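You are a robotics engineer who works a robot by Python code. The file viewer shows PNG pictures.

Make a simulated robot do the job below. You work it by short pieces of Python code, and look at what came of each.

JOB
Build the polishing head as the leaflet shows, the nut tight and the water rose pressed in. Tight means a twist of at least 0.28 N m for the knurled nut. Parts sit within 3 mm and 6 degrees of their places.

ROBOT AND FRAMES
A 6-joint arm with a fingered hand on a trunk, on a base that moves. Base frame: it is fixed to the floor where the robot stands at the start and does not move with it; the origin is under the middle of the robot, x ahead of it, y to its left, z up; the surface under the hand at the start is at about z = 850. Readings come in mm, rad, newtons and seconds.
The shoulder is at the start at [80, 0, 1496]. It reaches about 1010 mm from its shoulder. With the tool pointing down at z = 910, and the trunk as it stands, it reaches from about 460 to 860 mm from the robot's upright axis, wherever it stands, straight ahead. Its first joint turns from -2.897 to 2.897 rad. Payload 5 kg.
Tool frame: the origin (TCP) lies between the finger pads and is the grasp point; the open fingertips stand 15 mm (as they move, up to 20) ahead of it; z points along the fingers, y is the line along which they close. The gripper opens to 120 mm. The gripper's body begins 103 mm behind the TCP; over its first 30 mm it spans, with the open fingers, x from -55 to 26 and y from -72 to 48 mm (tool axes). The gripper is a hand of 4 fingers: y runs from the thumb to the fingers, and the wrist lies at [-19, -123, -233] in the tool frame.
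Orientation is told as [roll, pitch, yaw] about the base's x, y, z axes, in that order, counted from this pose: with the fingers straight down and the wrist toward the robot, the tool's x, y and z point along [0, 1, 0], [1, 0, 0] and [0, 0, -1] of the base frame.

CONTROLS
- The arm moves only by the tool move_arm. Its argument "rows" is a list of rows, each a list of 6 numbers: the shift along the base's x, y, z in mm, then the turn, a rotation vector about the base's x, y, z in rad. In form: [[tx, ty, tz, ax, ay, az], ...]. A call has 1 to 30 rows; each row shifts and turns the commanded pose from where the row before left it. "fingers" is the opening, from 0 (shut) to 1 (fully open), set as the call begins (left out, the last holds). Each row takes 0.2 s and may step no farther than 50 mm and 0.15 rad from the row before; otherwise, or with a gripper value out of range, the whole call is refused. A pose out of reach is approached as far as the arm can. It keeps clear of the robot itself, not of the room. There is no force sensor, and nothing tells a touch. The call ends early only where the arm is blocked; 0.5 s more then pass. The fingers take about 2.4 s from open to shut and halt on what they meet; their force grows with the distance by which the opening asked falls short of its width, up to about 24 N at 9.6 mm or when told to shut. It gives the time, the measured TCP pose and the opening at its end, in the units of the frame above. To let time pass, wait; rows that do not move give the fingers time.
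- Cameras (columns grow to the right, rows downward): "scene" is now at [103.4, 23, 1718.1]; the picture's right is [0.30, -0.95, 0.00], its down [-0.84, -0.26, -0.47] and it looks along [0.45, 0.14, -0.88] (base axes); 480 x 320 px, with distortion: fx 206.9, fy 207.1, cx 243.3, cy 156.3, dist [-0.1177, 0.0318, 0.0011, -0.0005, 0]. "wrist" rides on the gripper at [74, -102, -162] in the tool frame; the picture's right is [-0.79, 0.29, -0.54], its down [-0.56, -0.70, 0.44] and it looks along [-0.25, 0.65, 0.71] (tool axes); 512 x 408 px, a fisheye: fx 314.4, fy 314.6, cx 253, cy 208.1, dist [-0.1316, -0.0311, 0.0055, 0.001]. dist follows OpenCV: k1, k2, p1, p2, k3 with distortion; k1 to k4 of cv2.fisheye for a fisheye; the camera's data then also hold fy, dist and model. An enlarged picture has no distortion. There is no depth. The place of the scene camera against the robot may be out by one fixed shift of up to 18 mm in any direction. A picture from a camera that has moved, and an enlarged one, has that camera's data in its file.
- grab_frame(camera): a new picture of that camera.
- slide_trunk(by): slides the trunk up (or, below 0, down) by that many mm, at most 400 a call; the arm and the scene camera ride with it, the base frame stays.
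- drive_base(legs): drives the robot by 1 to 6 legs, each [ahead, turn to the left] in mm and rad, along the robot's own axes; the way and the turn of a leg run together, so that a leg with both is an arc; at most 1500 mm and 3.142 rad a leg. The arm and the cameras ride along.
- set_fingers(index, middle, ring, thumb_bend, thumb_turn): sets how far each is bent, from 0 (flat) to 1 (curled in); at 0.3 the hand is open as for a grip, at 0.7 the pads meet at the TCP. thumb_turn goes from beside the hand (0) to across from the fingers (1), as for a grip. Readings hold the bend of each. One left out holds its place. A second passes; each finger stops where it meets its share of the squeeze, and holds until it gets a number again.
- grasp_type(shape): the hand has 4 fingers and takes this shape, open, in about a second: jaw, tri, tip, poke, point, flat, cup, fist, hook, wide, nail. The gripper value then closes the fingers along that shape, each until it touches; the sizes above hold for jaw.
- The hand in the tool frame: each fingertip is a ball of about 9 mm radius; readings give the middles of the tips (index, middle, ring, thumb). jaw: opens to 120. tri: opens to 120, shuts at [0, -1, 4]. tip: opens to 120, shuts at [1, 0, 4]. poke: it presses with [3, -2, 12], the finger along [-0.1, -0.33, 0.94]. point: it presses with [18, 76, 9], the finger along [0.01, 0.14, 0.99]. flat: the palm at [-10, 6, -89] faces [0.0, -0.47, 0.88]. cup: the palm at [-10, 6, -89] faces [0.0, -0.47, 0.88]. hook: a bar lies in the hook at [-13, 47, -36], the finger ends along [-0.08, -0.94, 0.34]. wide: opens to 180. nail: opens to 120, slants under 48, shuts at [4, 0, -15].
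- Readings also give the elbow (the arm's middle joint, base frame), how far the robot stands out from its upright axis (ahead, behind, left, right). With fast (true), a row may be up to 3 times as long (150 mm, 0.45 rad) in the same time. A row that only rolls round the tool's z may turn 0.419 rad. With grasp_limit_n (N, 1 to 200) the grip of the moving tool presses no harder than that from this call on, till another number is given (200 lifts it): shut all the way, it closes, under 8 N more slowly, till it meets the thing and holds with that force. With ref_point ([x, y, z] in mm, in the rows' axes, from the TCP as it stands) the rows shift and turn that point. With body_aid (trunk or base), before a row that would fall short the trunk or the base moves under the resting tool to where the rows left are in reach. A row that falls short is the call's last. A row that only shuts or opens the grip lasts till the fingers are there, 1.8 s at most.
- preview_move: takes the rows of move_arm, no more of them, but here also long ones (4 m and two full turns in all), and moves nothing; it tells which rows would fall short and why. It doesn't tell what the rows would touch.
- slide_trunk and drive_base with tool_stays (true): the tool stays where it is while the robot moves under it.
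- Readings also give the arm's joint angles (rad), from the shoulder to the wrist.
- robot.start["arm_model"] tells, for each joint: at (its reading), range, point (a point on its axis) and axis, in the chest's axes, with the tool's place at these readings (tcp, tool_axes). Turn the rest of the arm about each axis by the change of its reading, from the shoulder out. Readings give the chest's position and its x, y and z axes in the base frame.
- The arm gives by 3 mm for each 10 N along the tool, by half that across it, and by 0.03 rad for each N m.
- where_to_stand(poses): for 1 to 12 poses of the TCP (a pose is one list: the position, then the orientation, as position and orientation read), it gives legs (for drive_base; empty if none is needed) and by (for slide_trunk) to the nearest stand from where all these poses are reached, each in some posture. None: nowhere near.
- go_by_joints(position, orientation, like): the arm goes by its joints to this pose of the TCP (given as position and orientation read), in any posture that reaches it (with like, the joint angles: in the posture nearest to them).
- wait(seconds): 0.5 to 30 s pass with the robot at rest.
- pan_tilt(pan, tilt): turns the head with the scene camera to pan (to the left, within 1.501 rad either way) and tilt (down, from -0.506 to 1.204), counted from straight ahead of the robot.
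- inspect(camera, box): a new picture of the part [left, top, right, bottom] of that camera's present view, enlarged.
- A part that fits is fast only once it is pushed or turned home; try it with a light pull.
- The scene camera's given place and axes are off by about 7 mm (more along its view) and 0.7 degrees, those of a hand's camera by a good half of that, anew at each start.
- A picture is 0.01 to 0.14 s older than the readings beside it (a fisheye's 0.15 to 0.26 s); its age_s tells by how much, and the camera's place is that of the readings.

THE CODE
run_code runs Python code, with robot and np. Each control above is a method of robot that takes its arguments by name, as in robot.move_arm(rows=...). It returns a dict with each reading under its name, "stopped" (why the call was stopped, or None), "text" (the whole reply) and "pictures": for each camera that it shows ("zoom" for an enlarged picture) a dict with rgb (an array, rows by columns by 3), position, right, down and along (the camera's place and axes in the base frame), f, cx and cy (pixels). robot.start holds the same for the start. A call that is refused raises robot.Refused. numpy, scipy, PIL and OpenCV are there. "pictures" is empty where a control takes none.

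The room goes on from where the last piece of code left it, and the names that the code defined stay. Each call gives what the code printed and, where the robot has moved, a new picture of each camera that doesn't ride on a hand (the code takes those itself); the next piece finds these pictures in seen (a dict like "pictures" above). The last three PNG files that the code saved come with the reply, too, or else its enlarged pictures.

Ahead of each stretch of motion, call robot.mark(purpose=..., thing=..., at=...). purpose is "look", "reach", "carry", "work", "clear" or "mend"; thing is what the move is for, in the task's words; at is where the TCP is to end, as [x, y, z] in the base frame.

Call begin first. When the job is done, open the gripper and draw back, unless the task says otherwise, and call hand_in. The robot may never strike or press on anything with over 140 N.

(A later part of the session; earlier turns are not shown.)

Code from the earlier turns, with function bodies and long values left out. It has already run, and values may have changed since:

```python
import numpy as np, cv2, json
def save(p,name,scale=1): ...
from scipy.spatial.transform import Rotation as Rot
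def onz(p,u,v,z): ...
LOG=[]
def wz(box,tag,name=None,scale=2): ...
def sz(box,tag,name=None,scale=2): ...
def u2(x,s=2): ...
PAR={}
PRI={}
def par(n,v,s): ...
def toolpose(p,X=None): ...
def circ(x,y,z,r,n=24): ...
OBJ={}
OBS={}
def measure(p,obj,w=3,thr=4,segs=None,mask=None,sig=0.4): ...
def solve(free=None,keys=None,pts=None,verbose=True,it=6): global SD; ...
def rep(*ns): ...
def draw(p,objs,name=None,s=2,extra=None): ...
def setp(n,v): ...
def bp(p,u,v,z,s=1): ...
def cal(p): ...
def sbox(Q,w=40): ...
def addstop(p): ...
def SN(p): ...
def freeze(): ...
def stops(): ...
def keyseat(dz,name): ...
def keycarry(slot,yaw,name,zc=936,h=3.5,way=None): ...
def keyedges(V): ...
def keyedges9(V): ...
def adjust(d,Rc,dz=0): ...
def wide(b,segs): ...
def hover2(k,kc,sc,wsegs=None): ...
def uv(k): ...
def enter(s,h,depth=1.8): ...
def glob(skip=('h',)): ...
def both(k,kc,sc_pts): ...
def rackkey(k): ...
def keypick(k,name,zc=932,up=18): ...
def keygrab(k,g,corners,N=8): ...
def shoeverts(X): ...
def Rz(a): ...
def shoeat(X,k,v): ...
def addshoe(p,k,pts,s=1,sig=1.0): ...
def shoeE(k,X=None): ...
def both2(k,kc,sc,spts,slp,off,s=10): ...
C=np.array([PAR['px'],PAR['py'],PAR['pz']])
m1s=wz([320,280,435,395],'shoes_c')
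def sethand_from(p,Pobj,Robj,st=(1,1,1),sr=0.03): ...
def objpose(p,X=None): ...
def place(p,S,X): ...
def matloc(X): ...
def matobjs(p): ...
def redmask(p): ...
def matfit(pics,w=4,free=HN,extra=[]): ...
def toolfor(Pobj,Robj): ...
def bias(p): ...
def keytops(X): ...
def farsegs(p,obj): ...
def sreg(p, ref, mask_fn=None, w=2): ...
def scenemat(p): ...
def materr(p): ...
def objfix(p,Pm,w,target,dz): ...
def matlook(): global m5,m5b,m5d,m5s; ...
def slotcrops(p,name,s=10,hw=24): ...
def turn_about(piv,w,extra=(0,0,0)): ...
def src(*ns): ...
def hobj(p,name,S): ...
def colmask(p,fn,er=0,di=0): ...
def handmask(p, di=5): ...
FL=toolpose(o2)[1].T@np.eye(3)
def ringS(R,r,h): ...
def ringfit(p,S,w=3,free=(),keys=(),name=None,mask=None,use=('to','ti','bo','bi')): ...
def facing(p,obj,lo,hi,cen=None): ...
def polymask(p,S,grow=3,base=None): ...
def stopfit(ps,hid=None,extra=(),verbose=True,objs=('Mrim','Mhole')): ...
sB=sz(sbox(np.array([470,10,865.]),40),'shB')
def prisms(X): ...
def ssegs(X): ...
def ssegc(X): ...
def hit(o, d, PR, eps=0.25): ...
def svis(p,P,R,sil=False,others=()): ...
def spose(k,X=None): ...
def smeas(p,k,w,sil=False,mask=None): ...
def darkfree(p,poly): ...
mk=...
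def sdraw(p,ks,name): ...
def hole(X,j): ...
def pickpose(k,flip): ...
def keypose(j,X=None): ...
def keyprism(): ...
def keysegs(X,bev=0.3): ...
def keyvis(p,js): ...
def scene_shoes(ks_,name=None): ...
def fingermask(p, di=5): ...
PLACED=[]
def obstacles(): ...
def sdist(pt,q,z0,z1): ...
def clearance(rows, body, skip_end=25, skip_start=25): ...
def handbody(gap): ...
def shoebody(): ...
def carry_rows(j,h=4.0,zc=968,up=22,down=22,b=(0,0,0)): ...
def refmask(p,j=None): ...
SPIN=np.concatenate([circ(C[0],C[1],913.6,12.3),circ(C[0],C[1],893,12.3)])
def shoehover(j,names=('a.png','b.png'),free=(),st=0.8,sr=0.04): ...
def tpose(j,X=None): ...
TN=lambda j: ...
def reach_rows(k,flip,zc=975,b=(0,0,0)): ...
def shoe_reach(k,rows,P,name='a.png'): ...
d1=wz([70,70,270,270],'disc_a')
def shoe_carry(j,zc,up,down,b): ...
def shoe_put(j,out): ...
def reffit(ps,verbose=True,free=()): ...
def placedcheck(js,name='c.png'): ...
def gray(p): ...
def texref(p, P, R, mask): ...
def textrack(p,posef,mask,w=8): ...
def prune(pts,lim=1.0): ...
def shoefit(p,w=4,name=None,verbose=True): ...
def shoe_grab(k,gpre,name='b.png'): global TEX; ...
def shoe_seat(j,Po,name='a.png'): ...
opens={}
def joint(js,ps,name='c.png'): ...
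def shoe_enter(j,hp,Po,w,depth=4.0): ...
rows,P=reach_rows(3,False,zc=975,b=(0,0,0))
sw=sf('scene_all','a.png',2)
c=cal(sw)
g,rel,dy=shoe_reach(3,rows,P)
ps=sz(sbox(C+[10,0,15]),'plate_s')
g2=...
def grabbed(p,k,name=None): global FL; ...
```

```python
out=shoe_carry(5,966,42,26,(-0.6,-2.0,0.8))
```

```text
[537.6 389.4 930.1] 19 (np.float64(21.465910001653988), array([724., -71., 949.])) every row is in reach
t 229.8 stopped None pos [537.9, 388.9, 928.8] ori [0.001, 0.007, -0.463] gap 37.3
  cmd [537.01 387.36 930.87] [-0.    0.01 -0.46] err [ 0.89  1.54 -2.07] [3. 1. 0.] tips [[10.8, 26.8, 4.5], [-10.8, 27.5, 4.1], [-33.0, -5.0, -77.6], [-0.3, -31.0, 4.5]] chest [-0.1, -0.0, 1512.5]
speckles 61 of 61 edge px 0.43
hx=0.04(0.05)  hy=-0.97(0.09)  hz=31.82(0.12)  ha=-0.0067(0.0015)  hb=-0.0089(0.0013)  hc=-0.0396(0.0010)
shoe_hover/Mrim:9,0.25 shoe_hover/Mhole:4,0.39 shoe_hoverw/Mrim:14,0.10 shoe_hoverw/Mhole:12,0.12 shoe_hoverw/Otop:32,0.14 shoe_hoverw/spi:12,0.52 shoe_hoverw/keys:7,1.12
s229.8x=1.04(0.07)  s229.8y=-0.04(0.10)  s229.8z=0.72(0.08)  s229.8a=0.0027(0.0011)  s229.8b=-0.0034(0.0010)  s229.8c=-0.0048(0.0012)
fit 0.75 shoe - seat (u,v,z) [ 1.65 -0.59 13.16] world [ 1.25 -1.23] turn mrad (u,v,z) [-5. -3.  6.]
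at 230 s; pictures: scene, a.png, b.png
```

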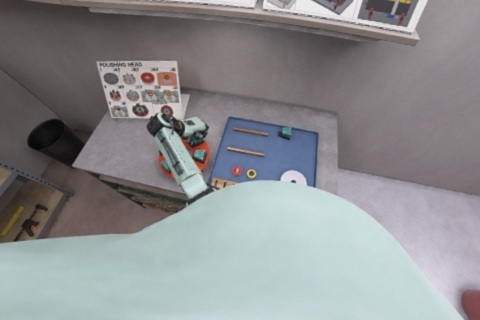

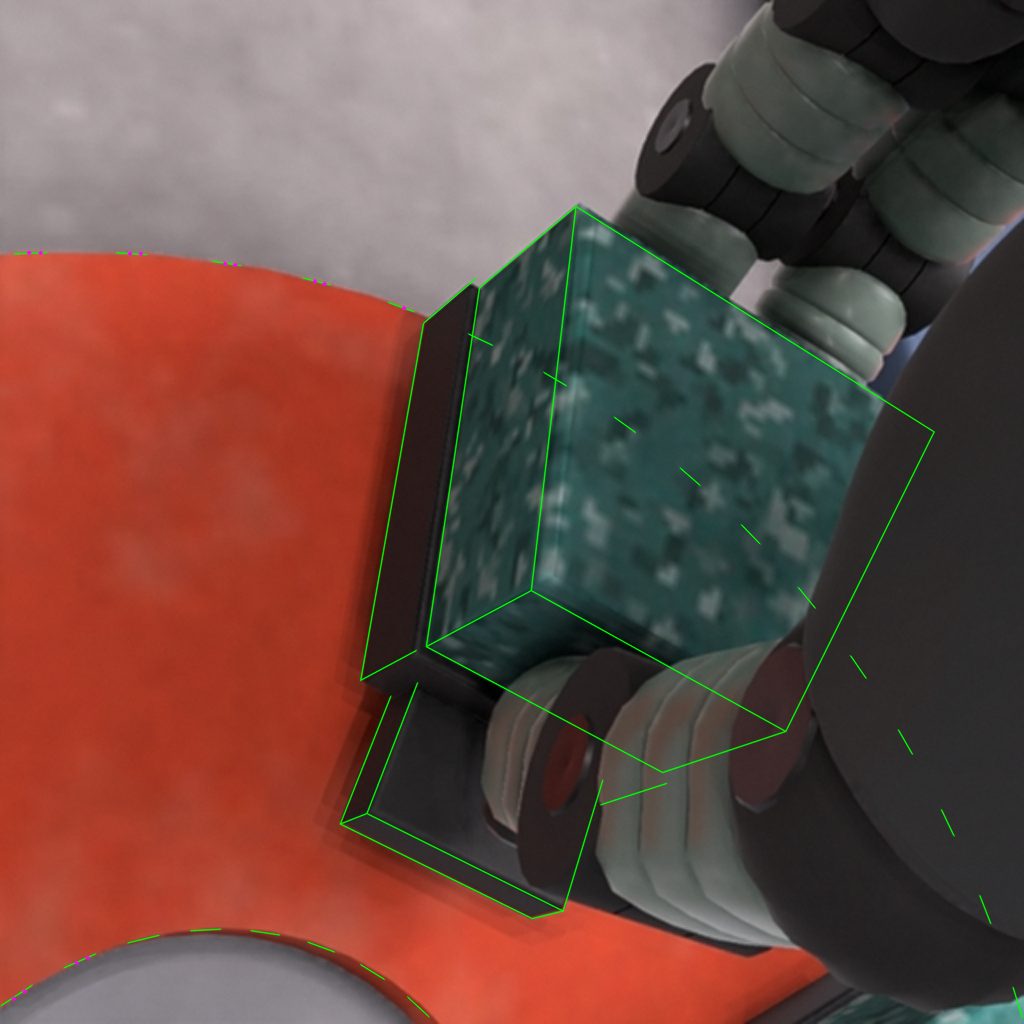

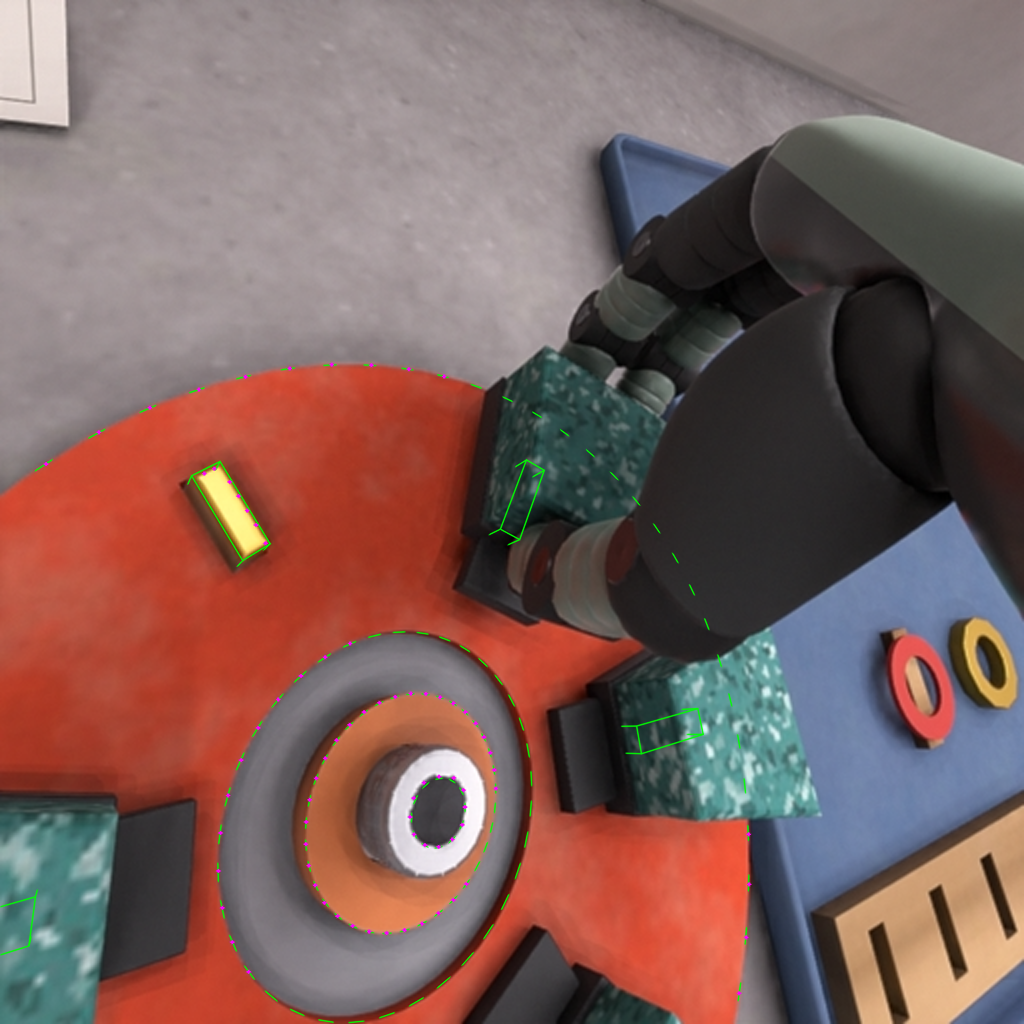

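```python
ok,out=shoe_put(5,out); print(ok)
opens[5]=[p for p in LOG if p['tag']=='shoe_open'][-1]
if ok: scene_shoes([0]); rows,P=reach_rows(0,False,zc=960,b=(0.5,-2.5,0.3))
```

```text
t 231.4 stopped None pos [537.0, 388.3, 922.4] ori [0.003, 0.004, -0.462] gap 37.1
  cmd [535.76 388.59 923.01] [-0.    0.01 -0.46] err [ 1.24 -0.29 -0.61] [ 3. -3.  1.] tips [[10.8, 26.8, 4.5], [-10.8, 27.5, 4.1], [-33.0, -5.0, -77.6], [-0.3, -31.0, 4.5]] chest [-0.0, -0.1, 1512.5]
speckles 61 of 61 edge px 0.56
hx=0.22(0.05)  hy=-0.87(0.09)  hz=31.93(0.12)  ha=-0.0078(0.0016)  hb=-0.0082(0.0014)  hc=-0.0333(0.0010)
shoe_hover/Mrim:9,0.13 shoe_hover/Mhole:4,0.44 shoe_hoverw/Mrim:14,0.12 shoe_hoverw/Mhole:12,0.08 shoe_hoverw/Otop:31,0.13 shoe_hoverw/spi:12,0.54 shoe_hoverw/keys:8,1.62
s231.4x=0.42(0.07)  s231.4y=-0.03(0.10)  s231.4z=0.37(0.08)  s231.4a=0.0025(0.0010)  s231.4b=-0.0017(0.0009)  s231.4c=-0.0050(0.0012)
fit 0.7 shoe - seat (u,v,z) [-0.27 -0.34  5.71] world [-0.39 -0.2 ] turn mrad (u,v,z) [-5. -5.  1.]
in-hand change [ 0.18  0.1   0.11 -0.    0.    0.01]
t 234.3 stopped None pos [534.7, 389.4, 916.4] ori [0.004, 0.005, -0.462] gap 63.2
  cmd [535.76 388.59 916.4 ] [-0.    0.01 -0.46] err [-1.06  0.81  0.  ] [ 4. -3.  1.] tips [[10.7, 40.4, 4.8], [-11.2, 40.2, 4.4], [-33.1, -9.0, -64.7], [-0.1, -42.3, 3.1]] chest [-0.2, -0.2, 1512.5]
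speckles 61
T5x=-0.05(0.11)  T5y=-0.42(0.05)  T5z=0.03(0.13)  T5a=0.0044(0.0013)  T5b=-0.0057(0.0017)  T5c=0.0006(0.0011)
True
shoe 0 n 56 median px 0.46 within 1.5px 0.93
rows 17 clear (np.float64(13.289404426189204), array([542., 375., 951.])) every row is in reach
at 234 s; pictures: scene, b.png, c.png, a.png
```

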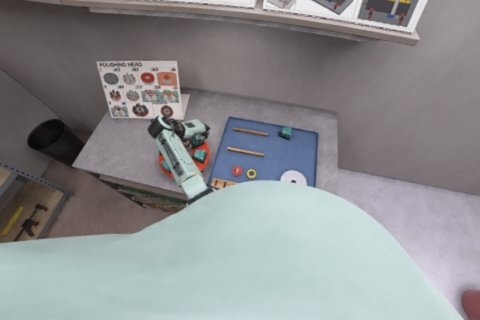

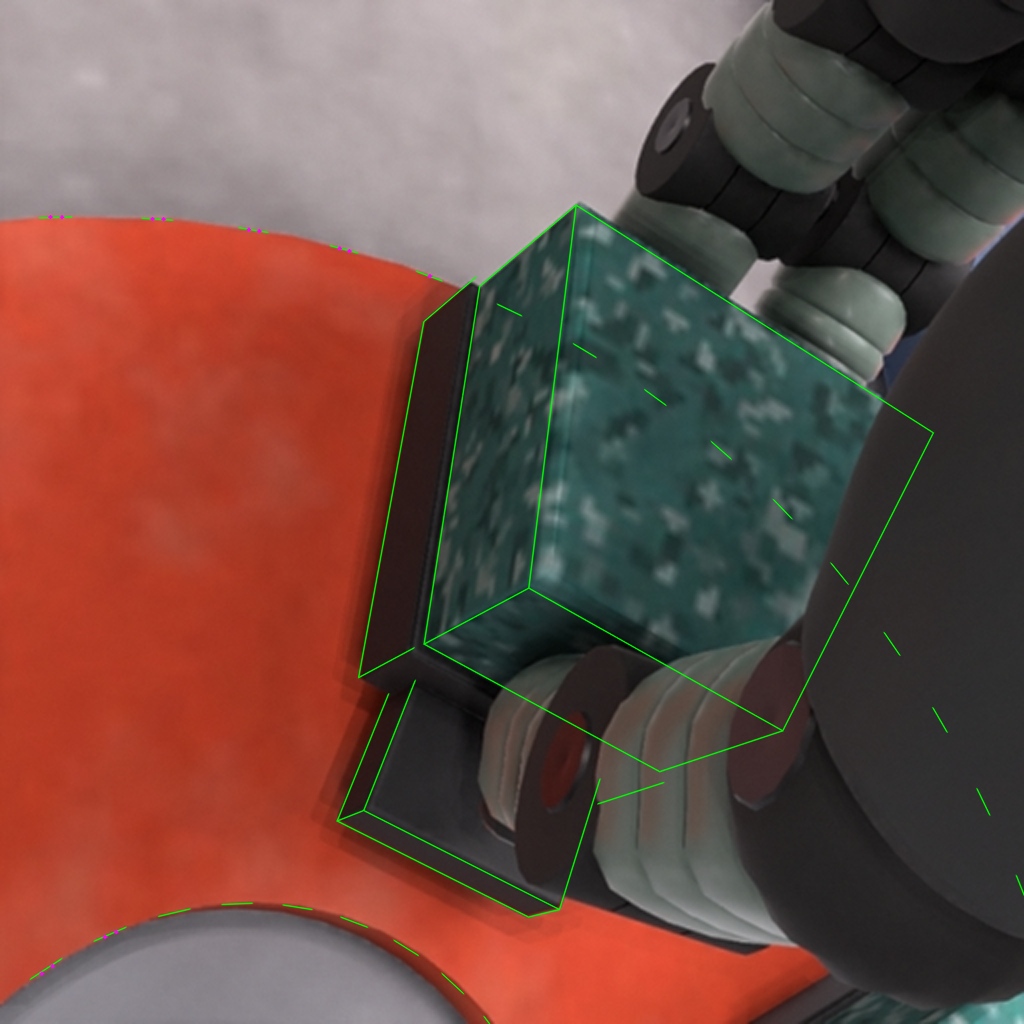

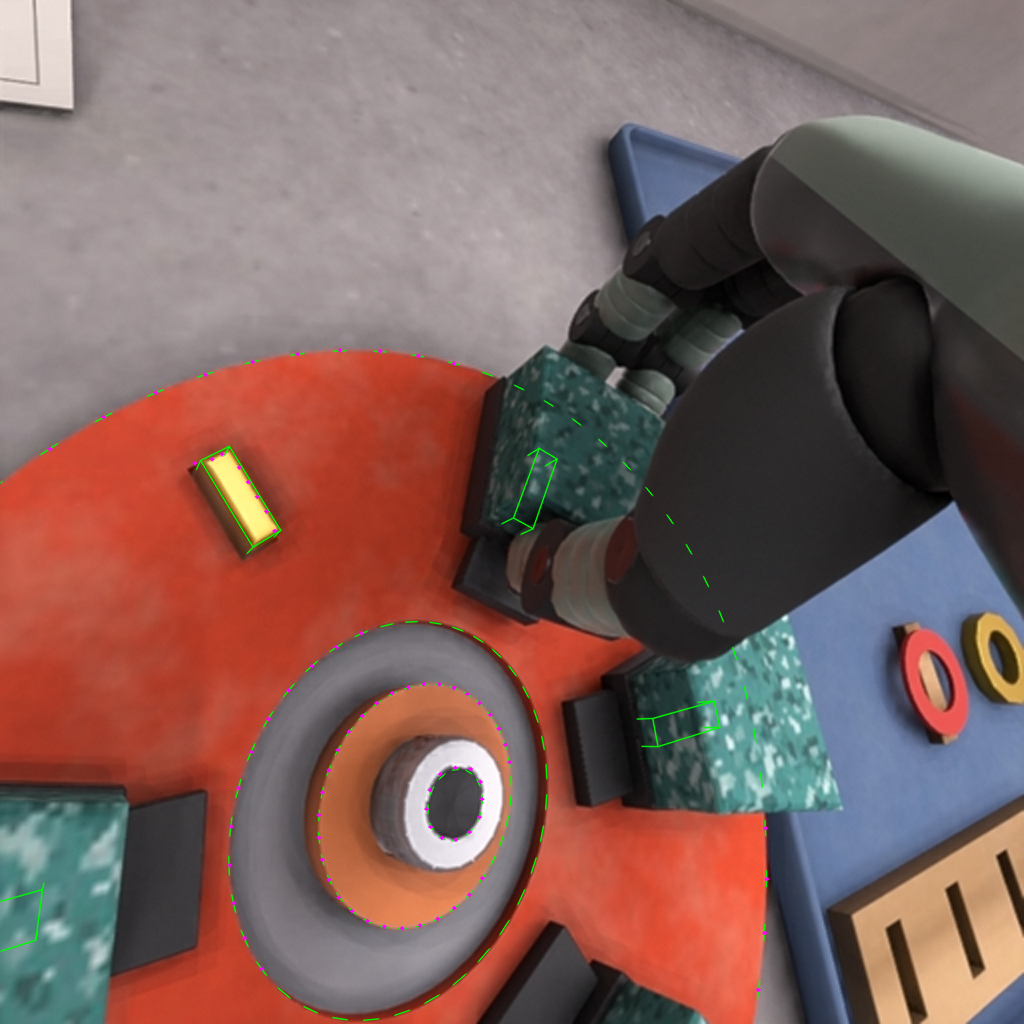

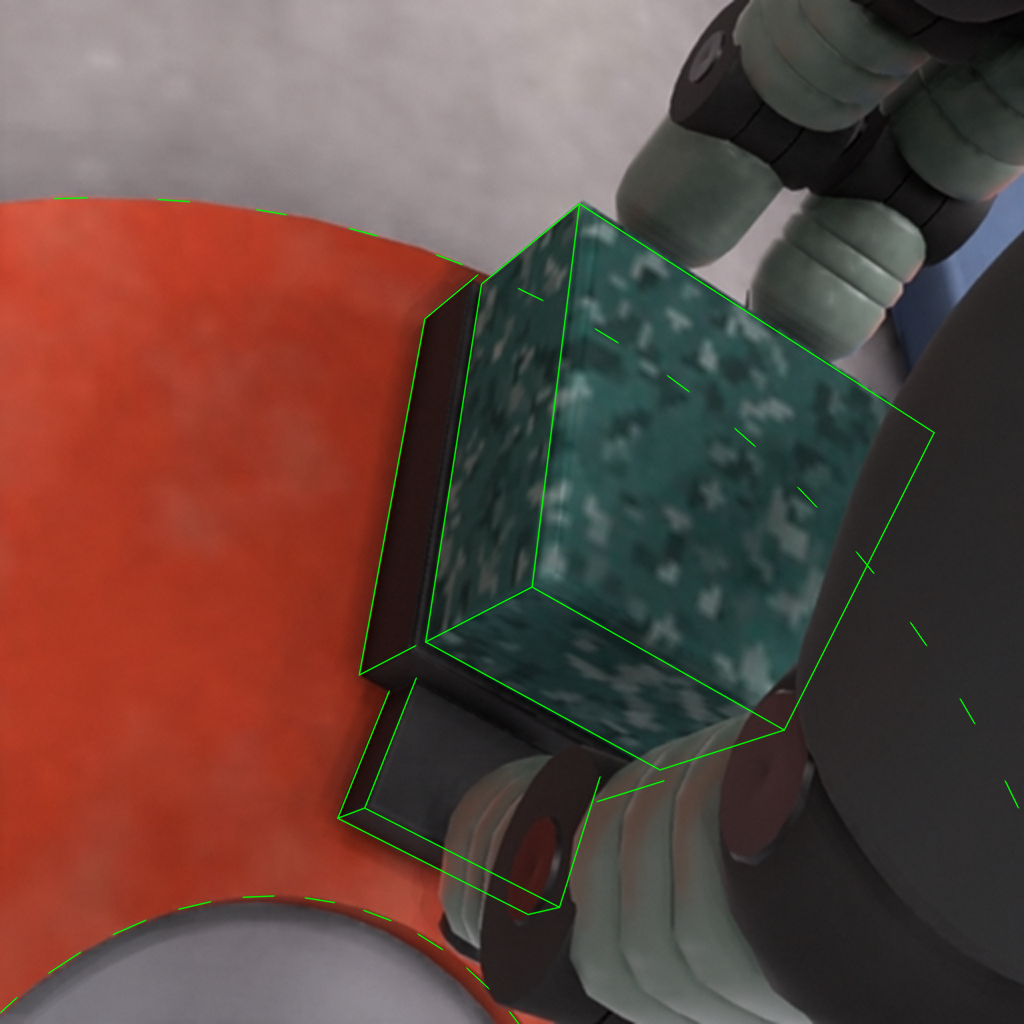

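```python
g,rel,dy=shoe_reach(0,rows,P)
ps=sz(sbox(C+[10,0,15]),'plate_s')
out=None
if abs(rel[0])<3.5 and abs(rel[1])<3.5 and abs(dy)<3:
    g2=shoe_grab(0,g,'c.png')
    if abs(PAR['ha'])<0.03 and abs(PAR['hb'])<0.03: out=shoe_carry(0,980,20,40,(-1.5,-1.2,0.5))
```

```text
t 238.6 stopped None pos [733.7, -7.4, 887.7] ori [0.0, 0.0, -1.421] gap 63.2
  cmd [734.1   -8.36 887.74] [ 0.    0.   -1.42] err [-0.4   0.96 -0.04] [ 0. -0.  1.] tips [[10.7, 40.4, 4.8], [-11.2, 40.2, 4.4], [-33.1, -9.0, -64.7], [-0.1, -42.3, 3.1]] chest [-0.5, 0.3, 1511.2]
shoe_pre/sh0:83,0.44
shoe refit by [-1.   -0.05  0.  ] shoe in tool [-0.43 -1.29 33.  ] yaw off 0.1
t 241.0 stopped None pos [733.6, -7.3, 887.3] ori [0.0, 0.0, -1.421] gap 38.8
  cmd [734.1   -8.36 887.74] [ 0.    0.   -1.42] err [-0.5   1.06 -0.44] [ 0. -0.  1.] tips [[11.2, 26.4, 5.4], [-10.3, 27.1, 4.4], [-33.4, -5.9, -76.8], [0.2, -31.1, 2.8]] chest [-0.3, 0.3, 1511.2]
speckles 59 of 59 edge px 0.33
hx=-0.51(0.05)  hy=-1.56(0.09)  hz=32.62(0.11)  ha=-0.0027(0.0016)  hb=-0.0013(0.0013)  hc=0.0059(0.0010)
fit 0.81 moved by [-0.21  0.35 -0.46] [-2.85  0.83 -5.94]
[530.5 476.5 931.2] 21 (np.float64(21.328155749967756), array([544., 440., 979.])) every row is in reach
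t 246.1 stopped None pos [530.2, 476.0, 932.3] ori [0.004, 0.008, 0.622] gap 38.2
  cmd [528.99 475.32 931.72] [0.   0.   0.62] err [1.21 0.68 0.58] [-2.  6.  2.] tips [[11.2, 26.4, 5.4], [-10.3, 27.1, 4.4], [-33.5, -5.0, -78.1], [-0.8, -30.8, 2.8]] chest [-0.4, 0.6, 1511.2]
speckles 60 of 60 edge px 0.28
hx=-0.50(0.05)  hy=-1.50(0.09)  hz=32.92(0.11)  ha=-0.0004(0.0016)  hb=-0.0092(0.0013)  hc=0.0012(0.0010)
shoe_hover/Mrim:8,0.17 shoe_hover/Mhole:1,0.71 shoe_hoverw/Mrim:9,0.17 shoe_hoverw/Mhole:11,0.22 shoe_hoverw/Otop:33,0.17 shoe_hoverw/spi:12,0.61
s246.1x=0.81(0.09)  s246.1y=-0.48(0.12)  s246.1z=0.43(0.09)  s246.1a=0.0033(0.0009)  s246.1b=-0.0012(0.0012)  s246.1c=0.0009(0.0015)
fit 0.84 shoe - seat (u,v,z) [-0.71 -0.88 14.21] world [-0.07 -1.13] turn mrad (u,v,z) [-4.  5.  6.]
at 246 s; pictures: scene, c.png, a.png, b.png
```

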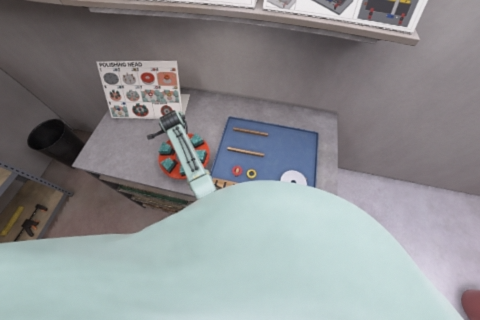

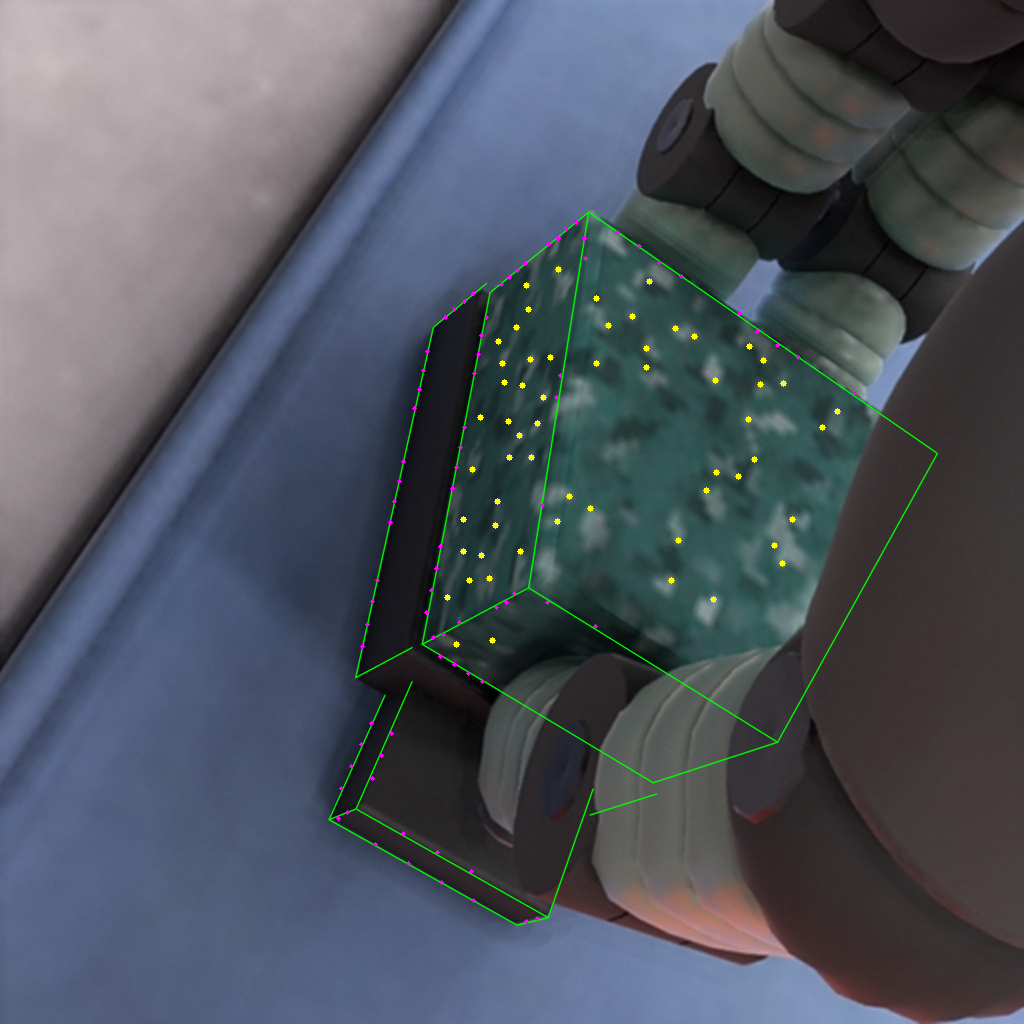

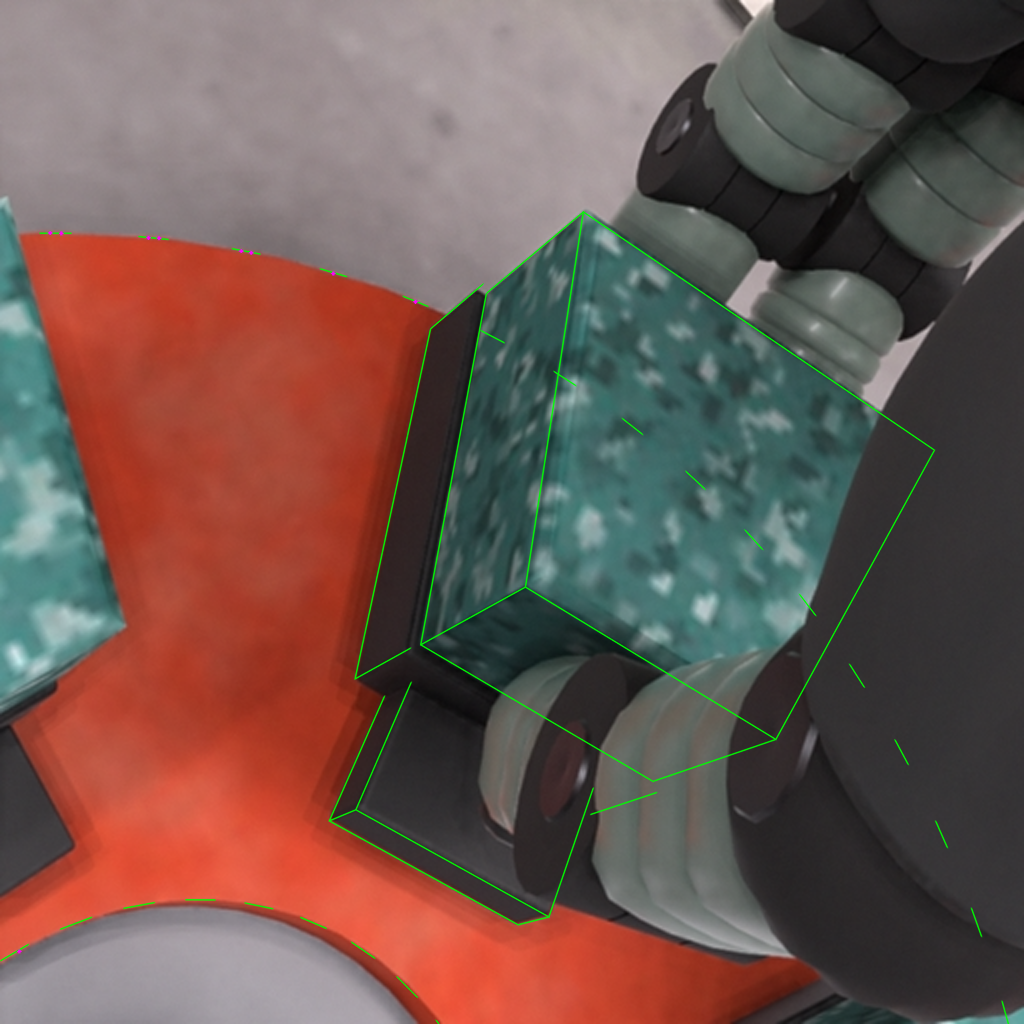

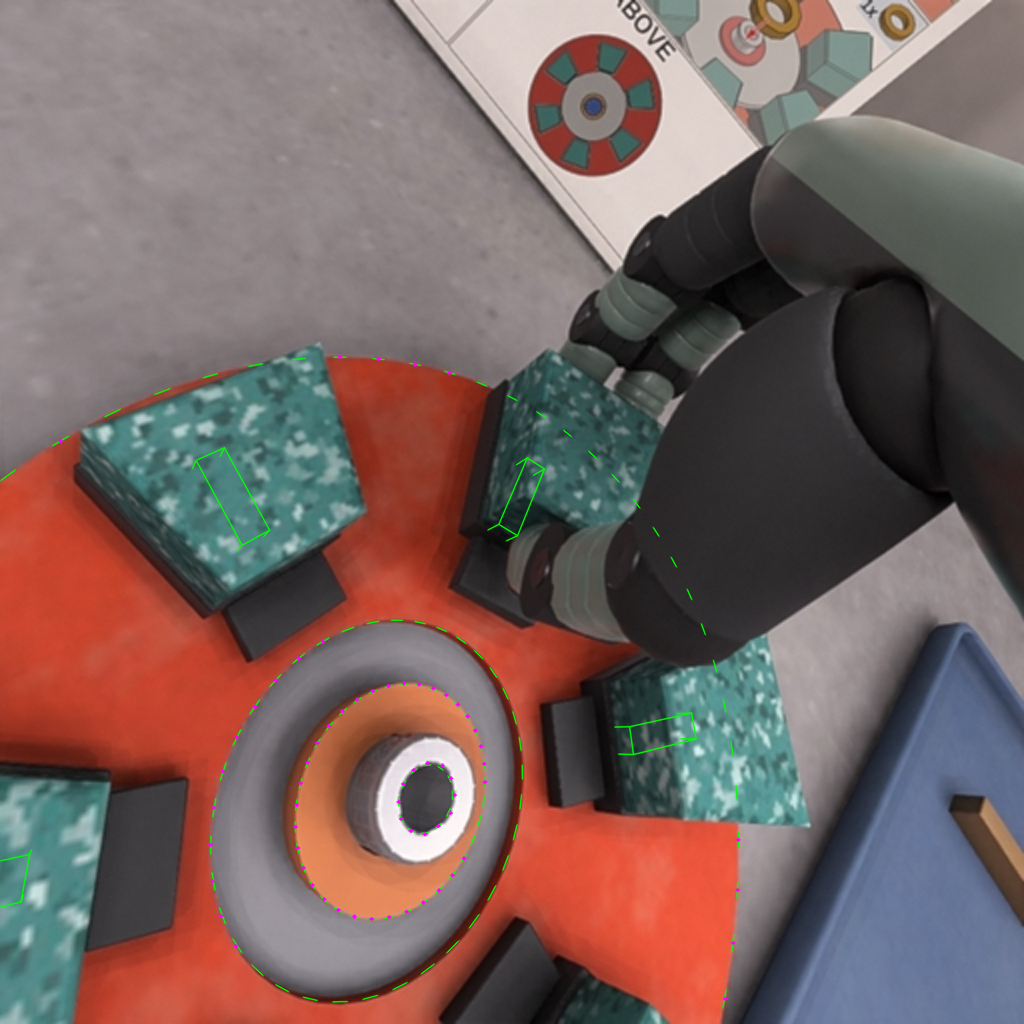

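```python
lf1=wz([230,20,370,160],'leaf3')
_reffit=reffit
def reffit(ps,verbose=True,free=()):
    ks=_reffit(ps,verbose=False,free=free); p=ps[-1]; m=~polymask(p,SPIN,3)
    hm=darkfree(p,[(440,590),(480,380),(560,330),(640,210),(800,100),(1024,150),(1024,640),(950,520),(750,660),(660,680),(530,640)])
    for j in PLACED:
        measure(p,'ts%d'%j,w=3,segs=svis(p,*tpose(j),sil=True,others=[tpose(i) for i in PLACED if i!=j]),mask=m&hm,sig=0.8); ks.append((p['i'],'ts%d'%j))
    solve(SN(ps[0])+list(free),ks,[],verbose=verbose)
    if verbose: rep(*SN(ps[0]),*free)
    return ks
out=shoehover(0,names=None)
ok,out=shoe_put(0,out); print(ok)
opens[0]=[p for p in LOG if p['tag']=='shoe_open'][-1]
save(lf1,'c.png',2)
```

```text
speckles 60 of 60 edge px 0.28
hx=-0.51(0.05)  hy=-1.49(0.09)  hz=32.92(0.11)  ha=-0.0006(0.0016)  hb=-0.0092(0.0013)  hc=0.0010(0.0010)
shoe_hover/Mrim:8,0.14 shoe_hover/Mhole:1,0.66 shoe_hoverw/Mrim:9,0.17 shoe_hoverw/Mhole:11,0.26 shoe_hoverw/Otop:33,0.16 shoe_hoverw/spi:12,0.57 shoe_hoverw/ts1:55,1.07 shoe_hoverw/ts4:9,0.20 shoe_hoverw/ts2:22,0.18 shoe_hoverw/ts5:30,0.92
s246.1x=0.96(0.06)  s246.1y=-0.71(0.08)  s246.1z=0.42(0.08)  s246.1a=0.0034(0.0008)  s246.1b=-0.0017(0.0011)  s246.1c=-0.0025(0.0008)
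fit 0.82 shoe - seat (u,v,z) [-0.7  -1.16 14.2 ] world [ 0.09 -1.35] turn mrad (u,v,z) [-4.  4.  3.]
t 247.6 stopped None pos [529.1, 477.4, 923.9] ori [0.004, 0.005, 0.621] gap 38.2
  cmd [528.9  476.67 922.81] [0.   0.   0.62] err [0.2  0.73 1.09] [-0.  3.  1.] tips [[11.2, 26.4, 5.4], [-10.3, 27.1, 4.4], [-33.5, -5.0, -78.1], [-0.8, -30.8, 2.8]] chest [-0.4, 0.6, 1511.2]
speckles 60 of 60 edge px 0.3
hx=-0.92(0.05)  hy=-1.58(0.09)  hz=32.91(0.11)  ha=-0.0002(0.0016)  hb=-0.0129(0.0013)  hc=-0.0106(0.0010)
shoe_hover/Mrim:9,0.16 shoe_hover/Mhole:4,0.55 shoe_hoverw/Mrim:8,0.20 shoe_hoverw/Mhole:12,0.18 shoe_hoverw/Otop:32,0.26 shoe_hoverw/spi:12,0.63 shoe_hoverw/ts1:57,1.06 shoe_hoverw/ts4:7,0.06 shoe_hoverw/ts2:20,0.17 shoe_hoverw/ts5:33,0.86
s247.6x=0.59(0.06)  s247.6y=-0.34(0.07)  s247.6z=-0.08(0.07)  s247.6a=0.0017(0.0008)  s247.6b=-0.0010(0.0011)  s247.6c=-0.0033(0.0008)
fit 0.8 shoe - seat (u,v,z) [0.1  0.89 5.7 ] world [-0.43  0.78] turn mrad (u,v,z) [-9.  4. 14.]
in-hand change [-0.41 -0.08 -0.    0.   -0.   -0.01]
t 250.2 stopped None pos [528.8, 476.7, 917.0] ori [0.004, 0.006, 0.622] gap 64.0
  cmd [528.9  476.67 916.21] [0.   0.   0.62] err [-0.1   0.03  0.79] [-1.  4.  2.] tips [[11.1, 41.3, 4.5], [-10.8, 41.3, 4.2], [-32.1, -8.2, -65.0], [0.0, -42.9, 3.0]] chest [-0.5, 0.4, 1511.2]
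speckles 55
T0x=0.18(0.11)  T0y=0.70(0.05)  T0z=0.52(0.13)  T0a=0.0020(0.0014)  T0b=-0.0062(0.0018)  T0c=0.0170(0.0011)
True
at 250 s; pictures: scene, b.png, a.png, c.png
```

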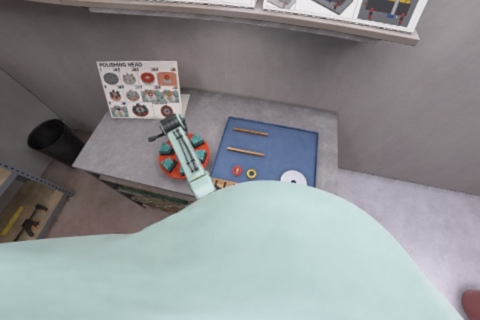

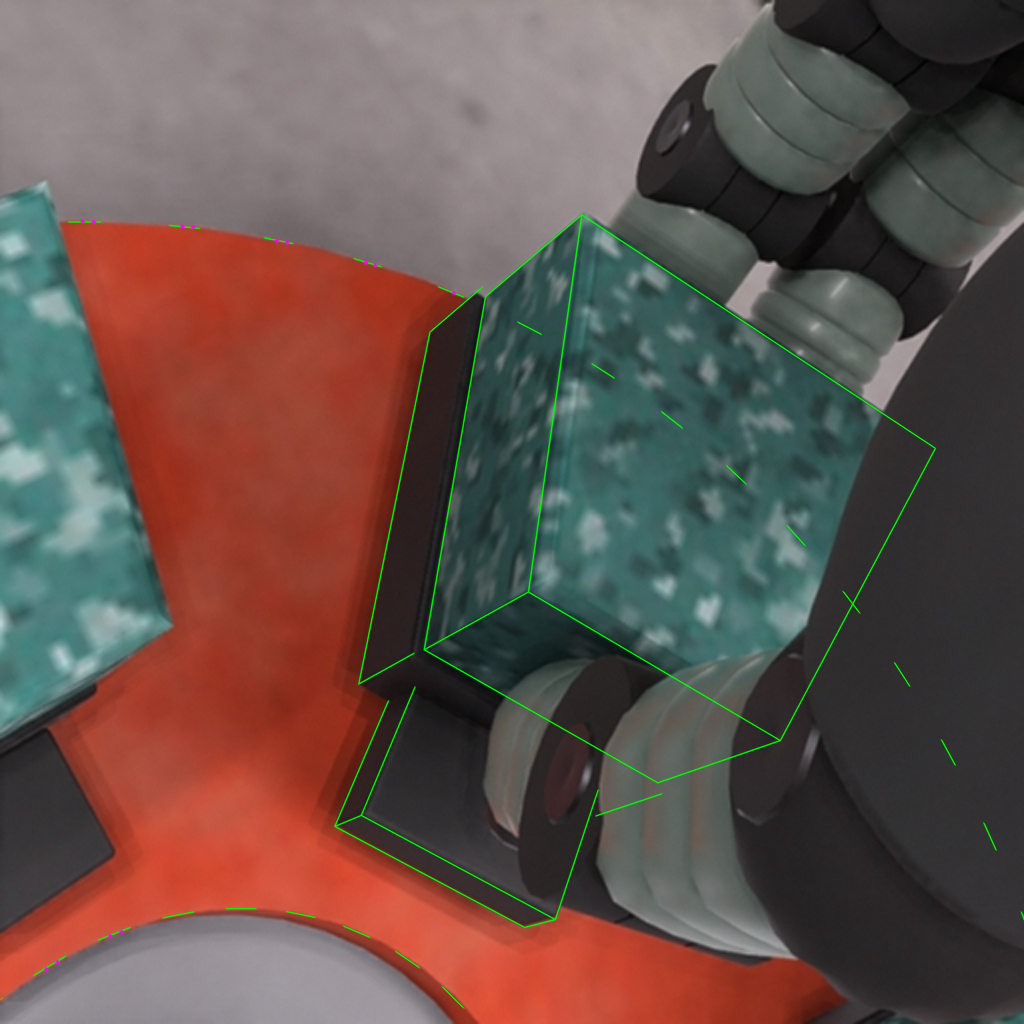

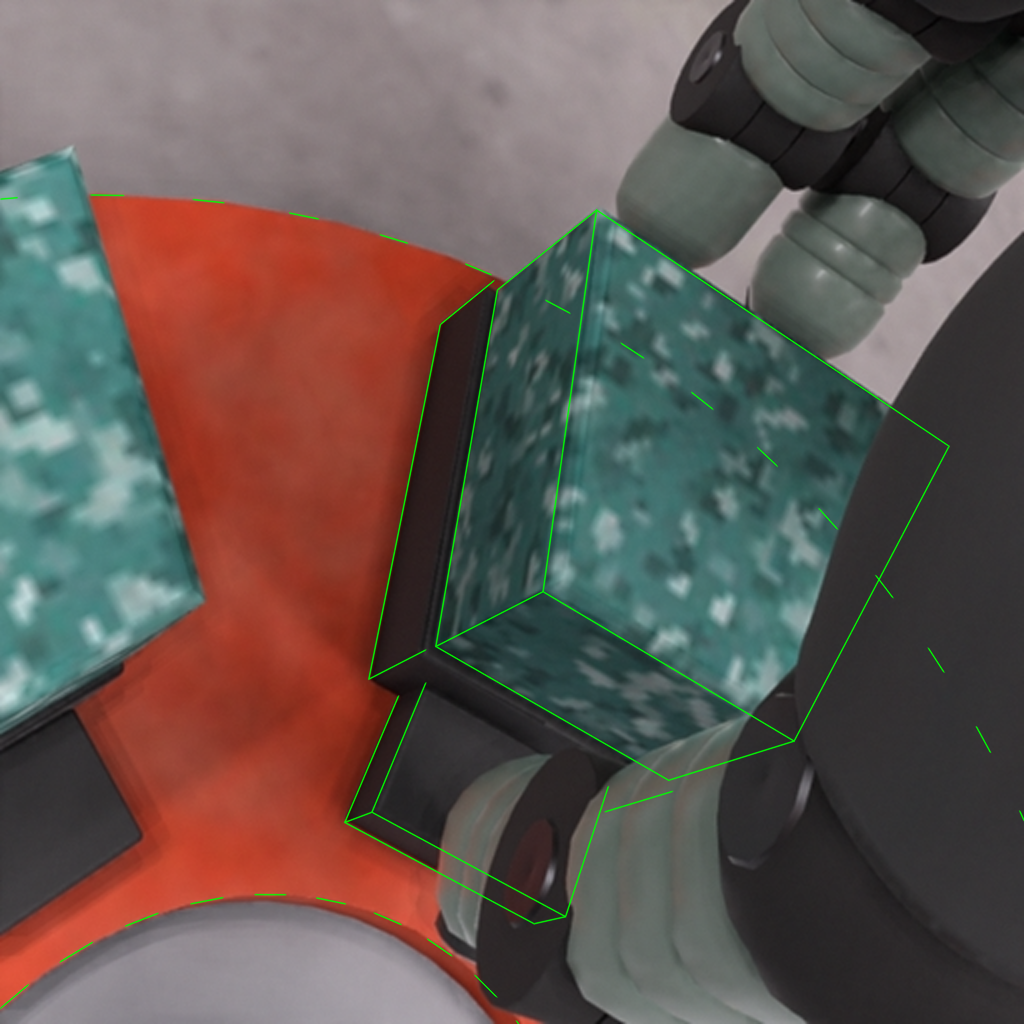

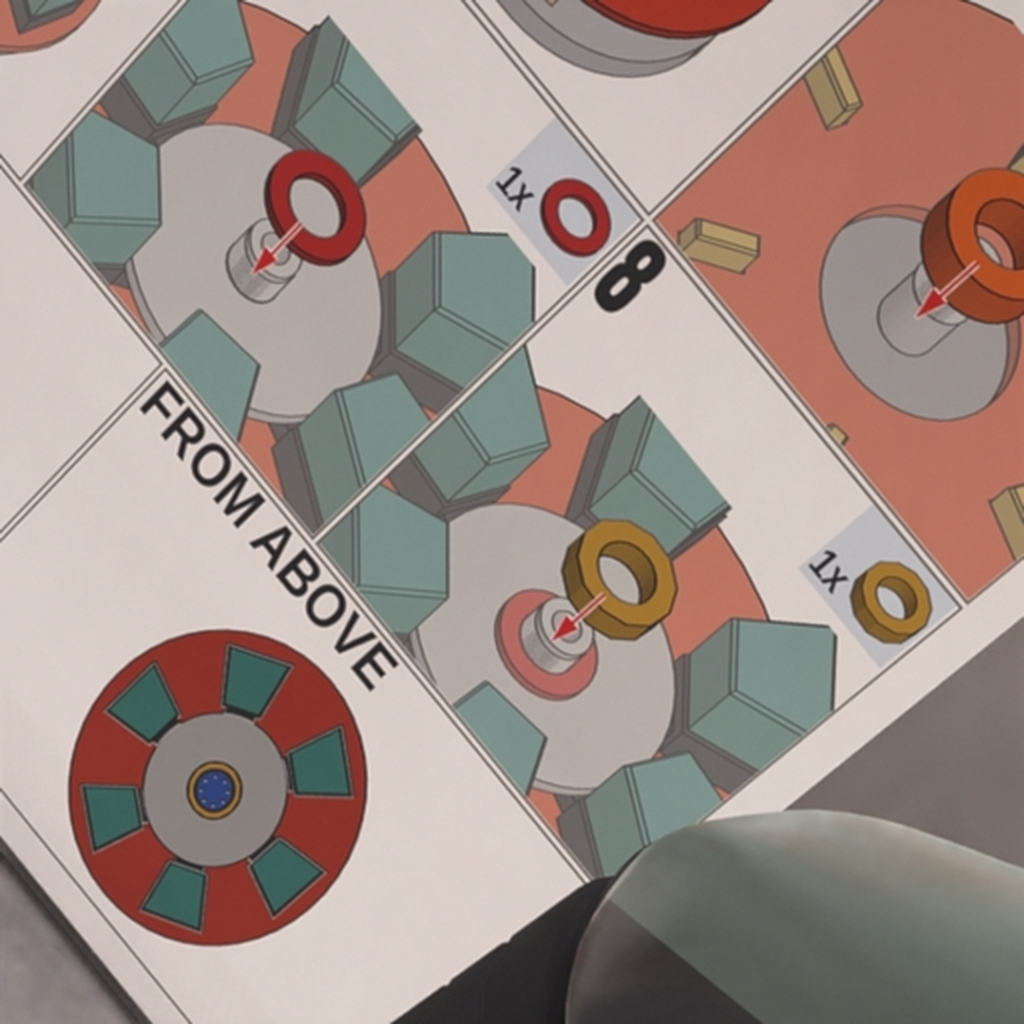

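```python
sD=sz(sbox(np.array([490,-20,865.]),44),'disc_s2')
top=[(405,230),(165,420),(250,620),(420,730),(600,767),(833,580),(740,370),(600,272)]
for z in (866,868,870,872):
    Pp=np.array([bp(d1,*t,z,2) for t in top])[:,:2]; A=np.c_[2*Pp,np.ones(len(Pp))]; s=np.linalg.lstsq(A,(Pp**2).sum(1),rcond=None)[0]
    print(z,s[:2],np.sqrt(s[2]+s[:2]@s[:2]),bp(sB,775,358,z,2))
par('Dx',484,5);par('Dy',-92,5);par('Dz',869,3);par('DR',59.5,2);par('Dr',12.7,1);par('Dh',5,1.5)
Pp=np.array([bp(d1,*t,869,2) for t in top])[:,:2]; s=np.linalg.lstsq(np.c_[2*Pp,np.ones(len(Pp))],(Pp**2).sum(1),rcond=None)[0]; setp('Dx',s[0]); setp('Dy',s[1])
OBJ['Dto']=lambda X: circ(X['Dx'],X['Dy'],X['Dz'],X['DR'],48); OBJ['Dti']=lambda X: circ(X['Dx'],X['Dy'],X['Dz'],X['Dr'],24)
OBJ['Dbo']=lambda X: circ(X['Dx'],X['Dy'],X['Dz']-X['Dh'],X['DR'],48); OBJ['Dbi']=lambda X: circ(X['Dx'],X['Dy'],X['Dz']-X['Dh'],X['Dr'],24)
DN=['Dx','Dy','Dz','DR','Dr','Dh']
for it,w in enumerate((6,3,2)):
    ks=[]
    for p,m in ((d1,None),(sB,mk[sB['i']]),(m1s,darkfree(m1s,[(0,740),(90,760),(320,870),(310,1024),(0,1024)]))):
        measure(p,'Dto',w=w,mask=m); measure(p,'Dti',w=w,mask=m); ks+=[(p['i'],'Dto'),(p['i'],'Dti')]
        if it>0 and p is d1:
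            measure(p,'Dbi',w=w,segs=facing(p,'Dbi',-1,-0.7)); measure(p,'Dbo',w=w,segs=facing(p,'Dbo',0.7,1)); ks+=[(p['i'],'Dbi'),(p['i'],'Dbo')]
    solve(DN+SN(d1),ks,[],verbose=it==2)
rep(*DN); rep(*SN(d1)); draw(d1,['Dto','Dti','Dbo','Dbi'],'a.png',2); draw(sD,['Dto','Dti','aout','ain'],'b.png',2)
for k in ks: del OBS[k]
```

```text
866 [481.31 -85.35] 62.04261659299912 [487.61 -94.4  866.  ]
868 [481.84 -87.06] 61.35532494770871 [486.65 -94.12 868.  ]
870 [482.36 -88.76] 60.66803330242223 [485.69 -93.83 870.  ]
872 [482.88 -90.47] 59.98074165712986 [484.73 -93.55 872.  ]
disc_a/Dto:48,0.03 disc_a/Dti:24,0.04 disc_a/Dbi:7,0.03 disc_a/Dbo:8,0.03 shB/Dto:13,0.56 shB/Dti:5,1.08 shoes_c/Dto:3,0.30
Dx=483.59(0.12)  Dy=-90.54(0.14)  Dz=870.61(0.15)  DR=59.98(0.09)  Dr=12.84(0.04)  Dh=5.04(0.09)
s176.1x=0.96(0.14)  s176.1y=-0.58(0.32)  s176.1z=-0.45(0.31)  s176.1a=-0.0000(0.0012)  s176.1b=-0.0010(0.0012)  s176.1c=0.0003(0.0015)
at 250 s; pictures: a.png, b.png
```

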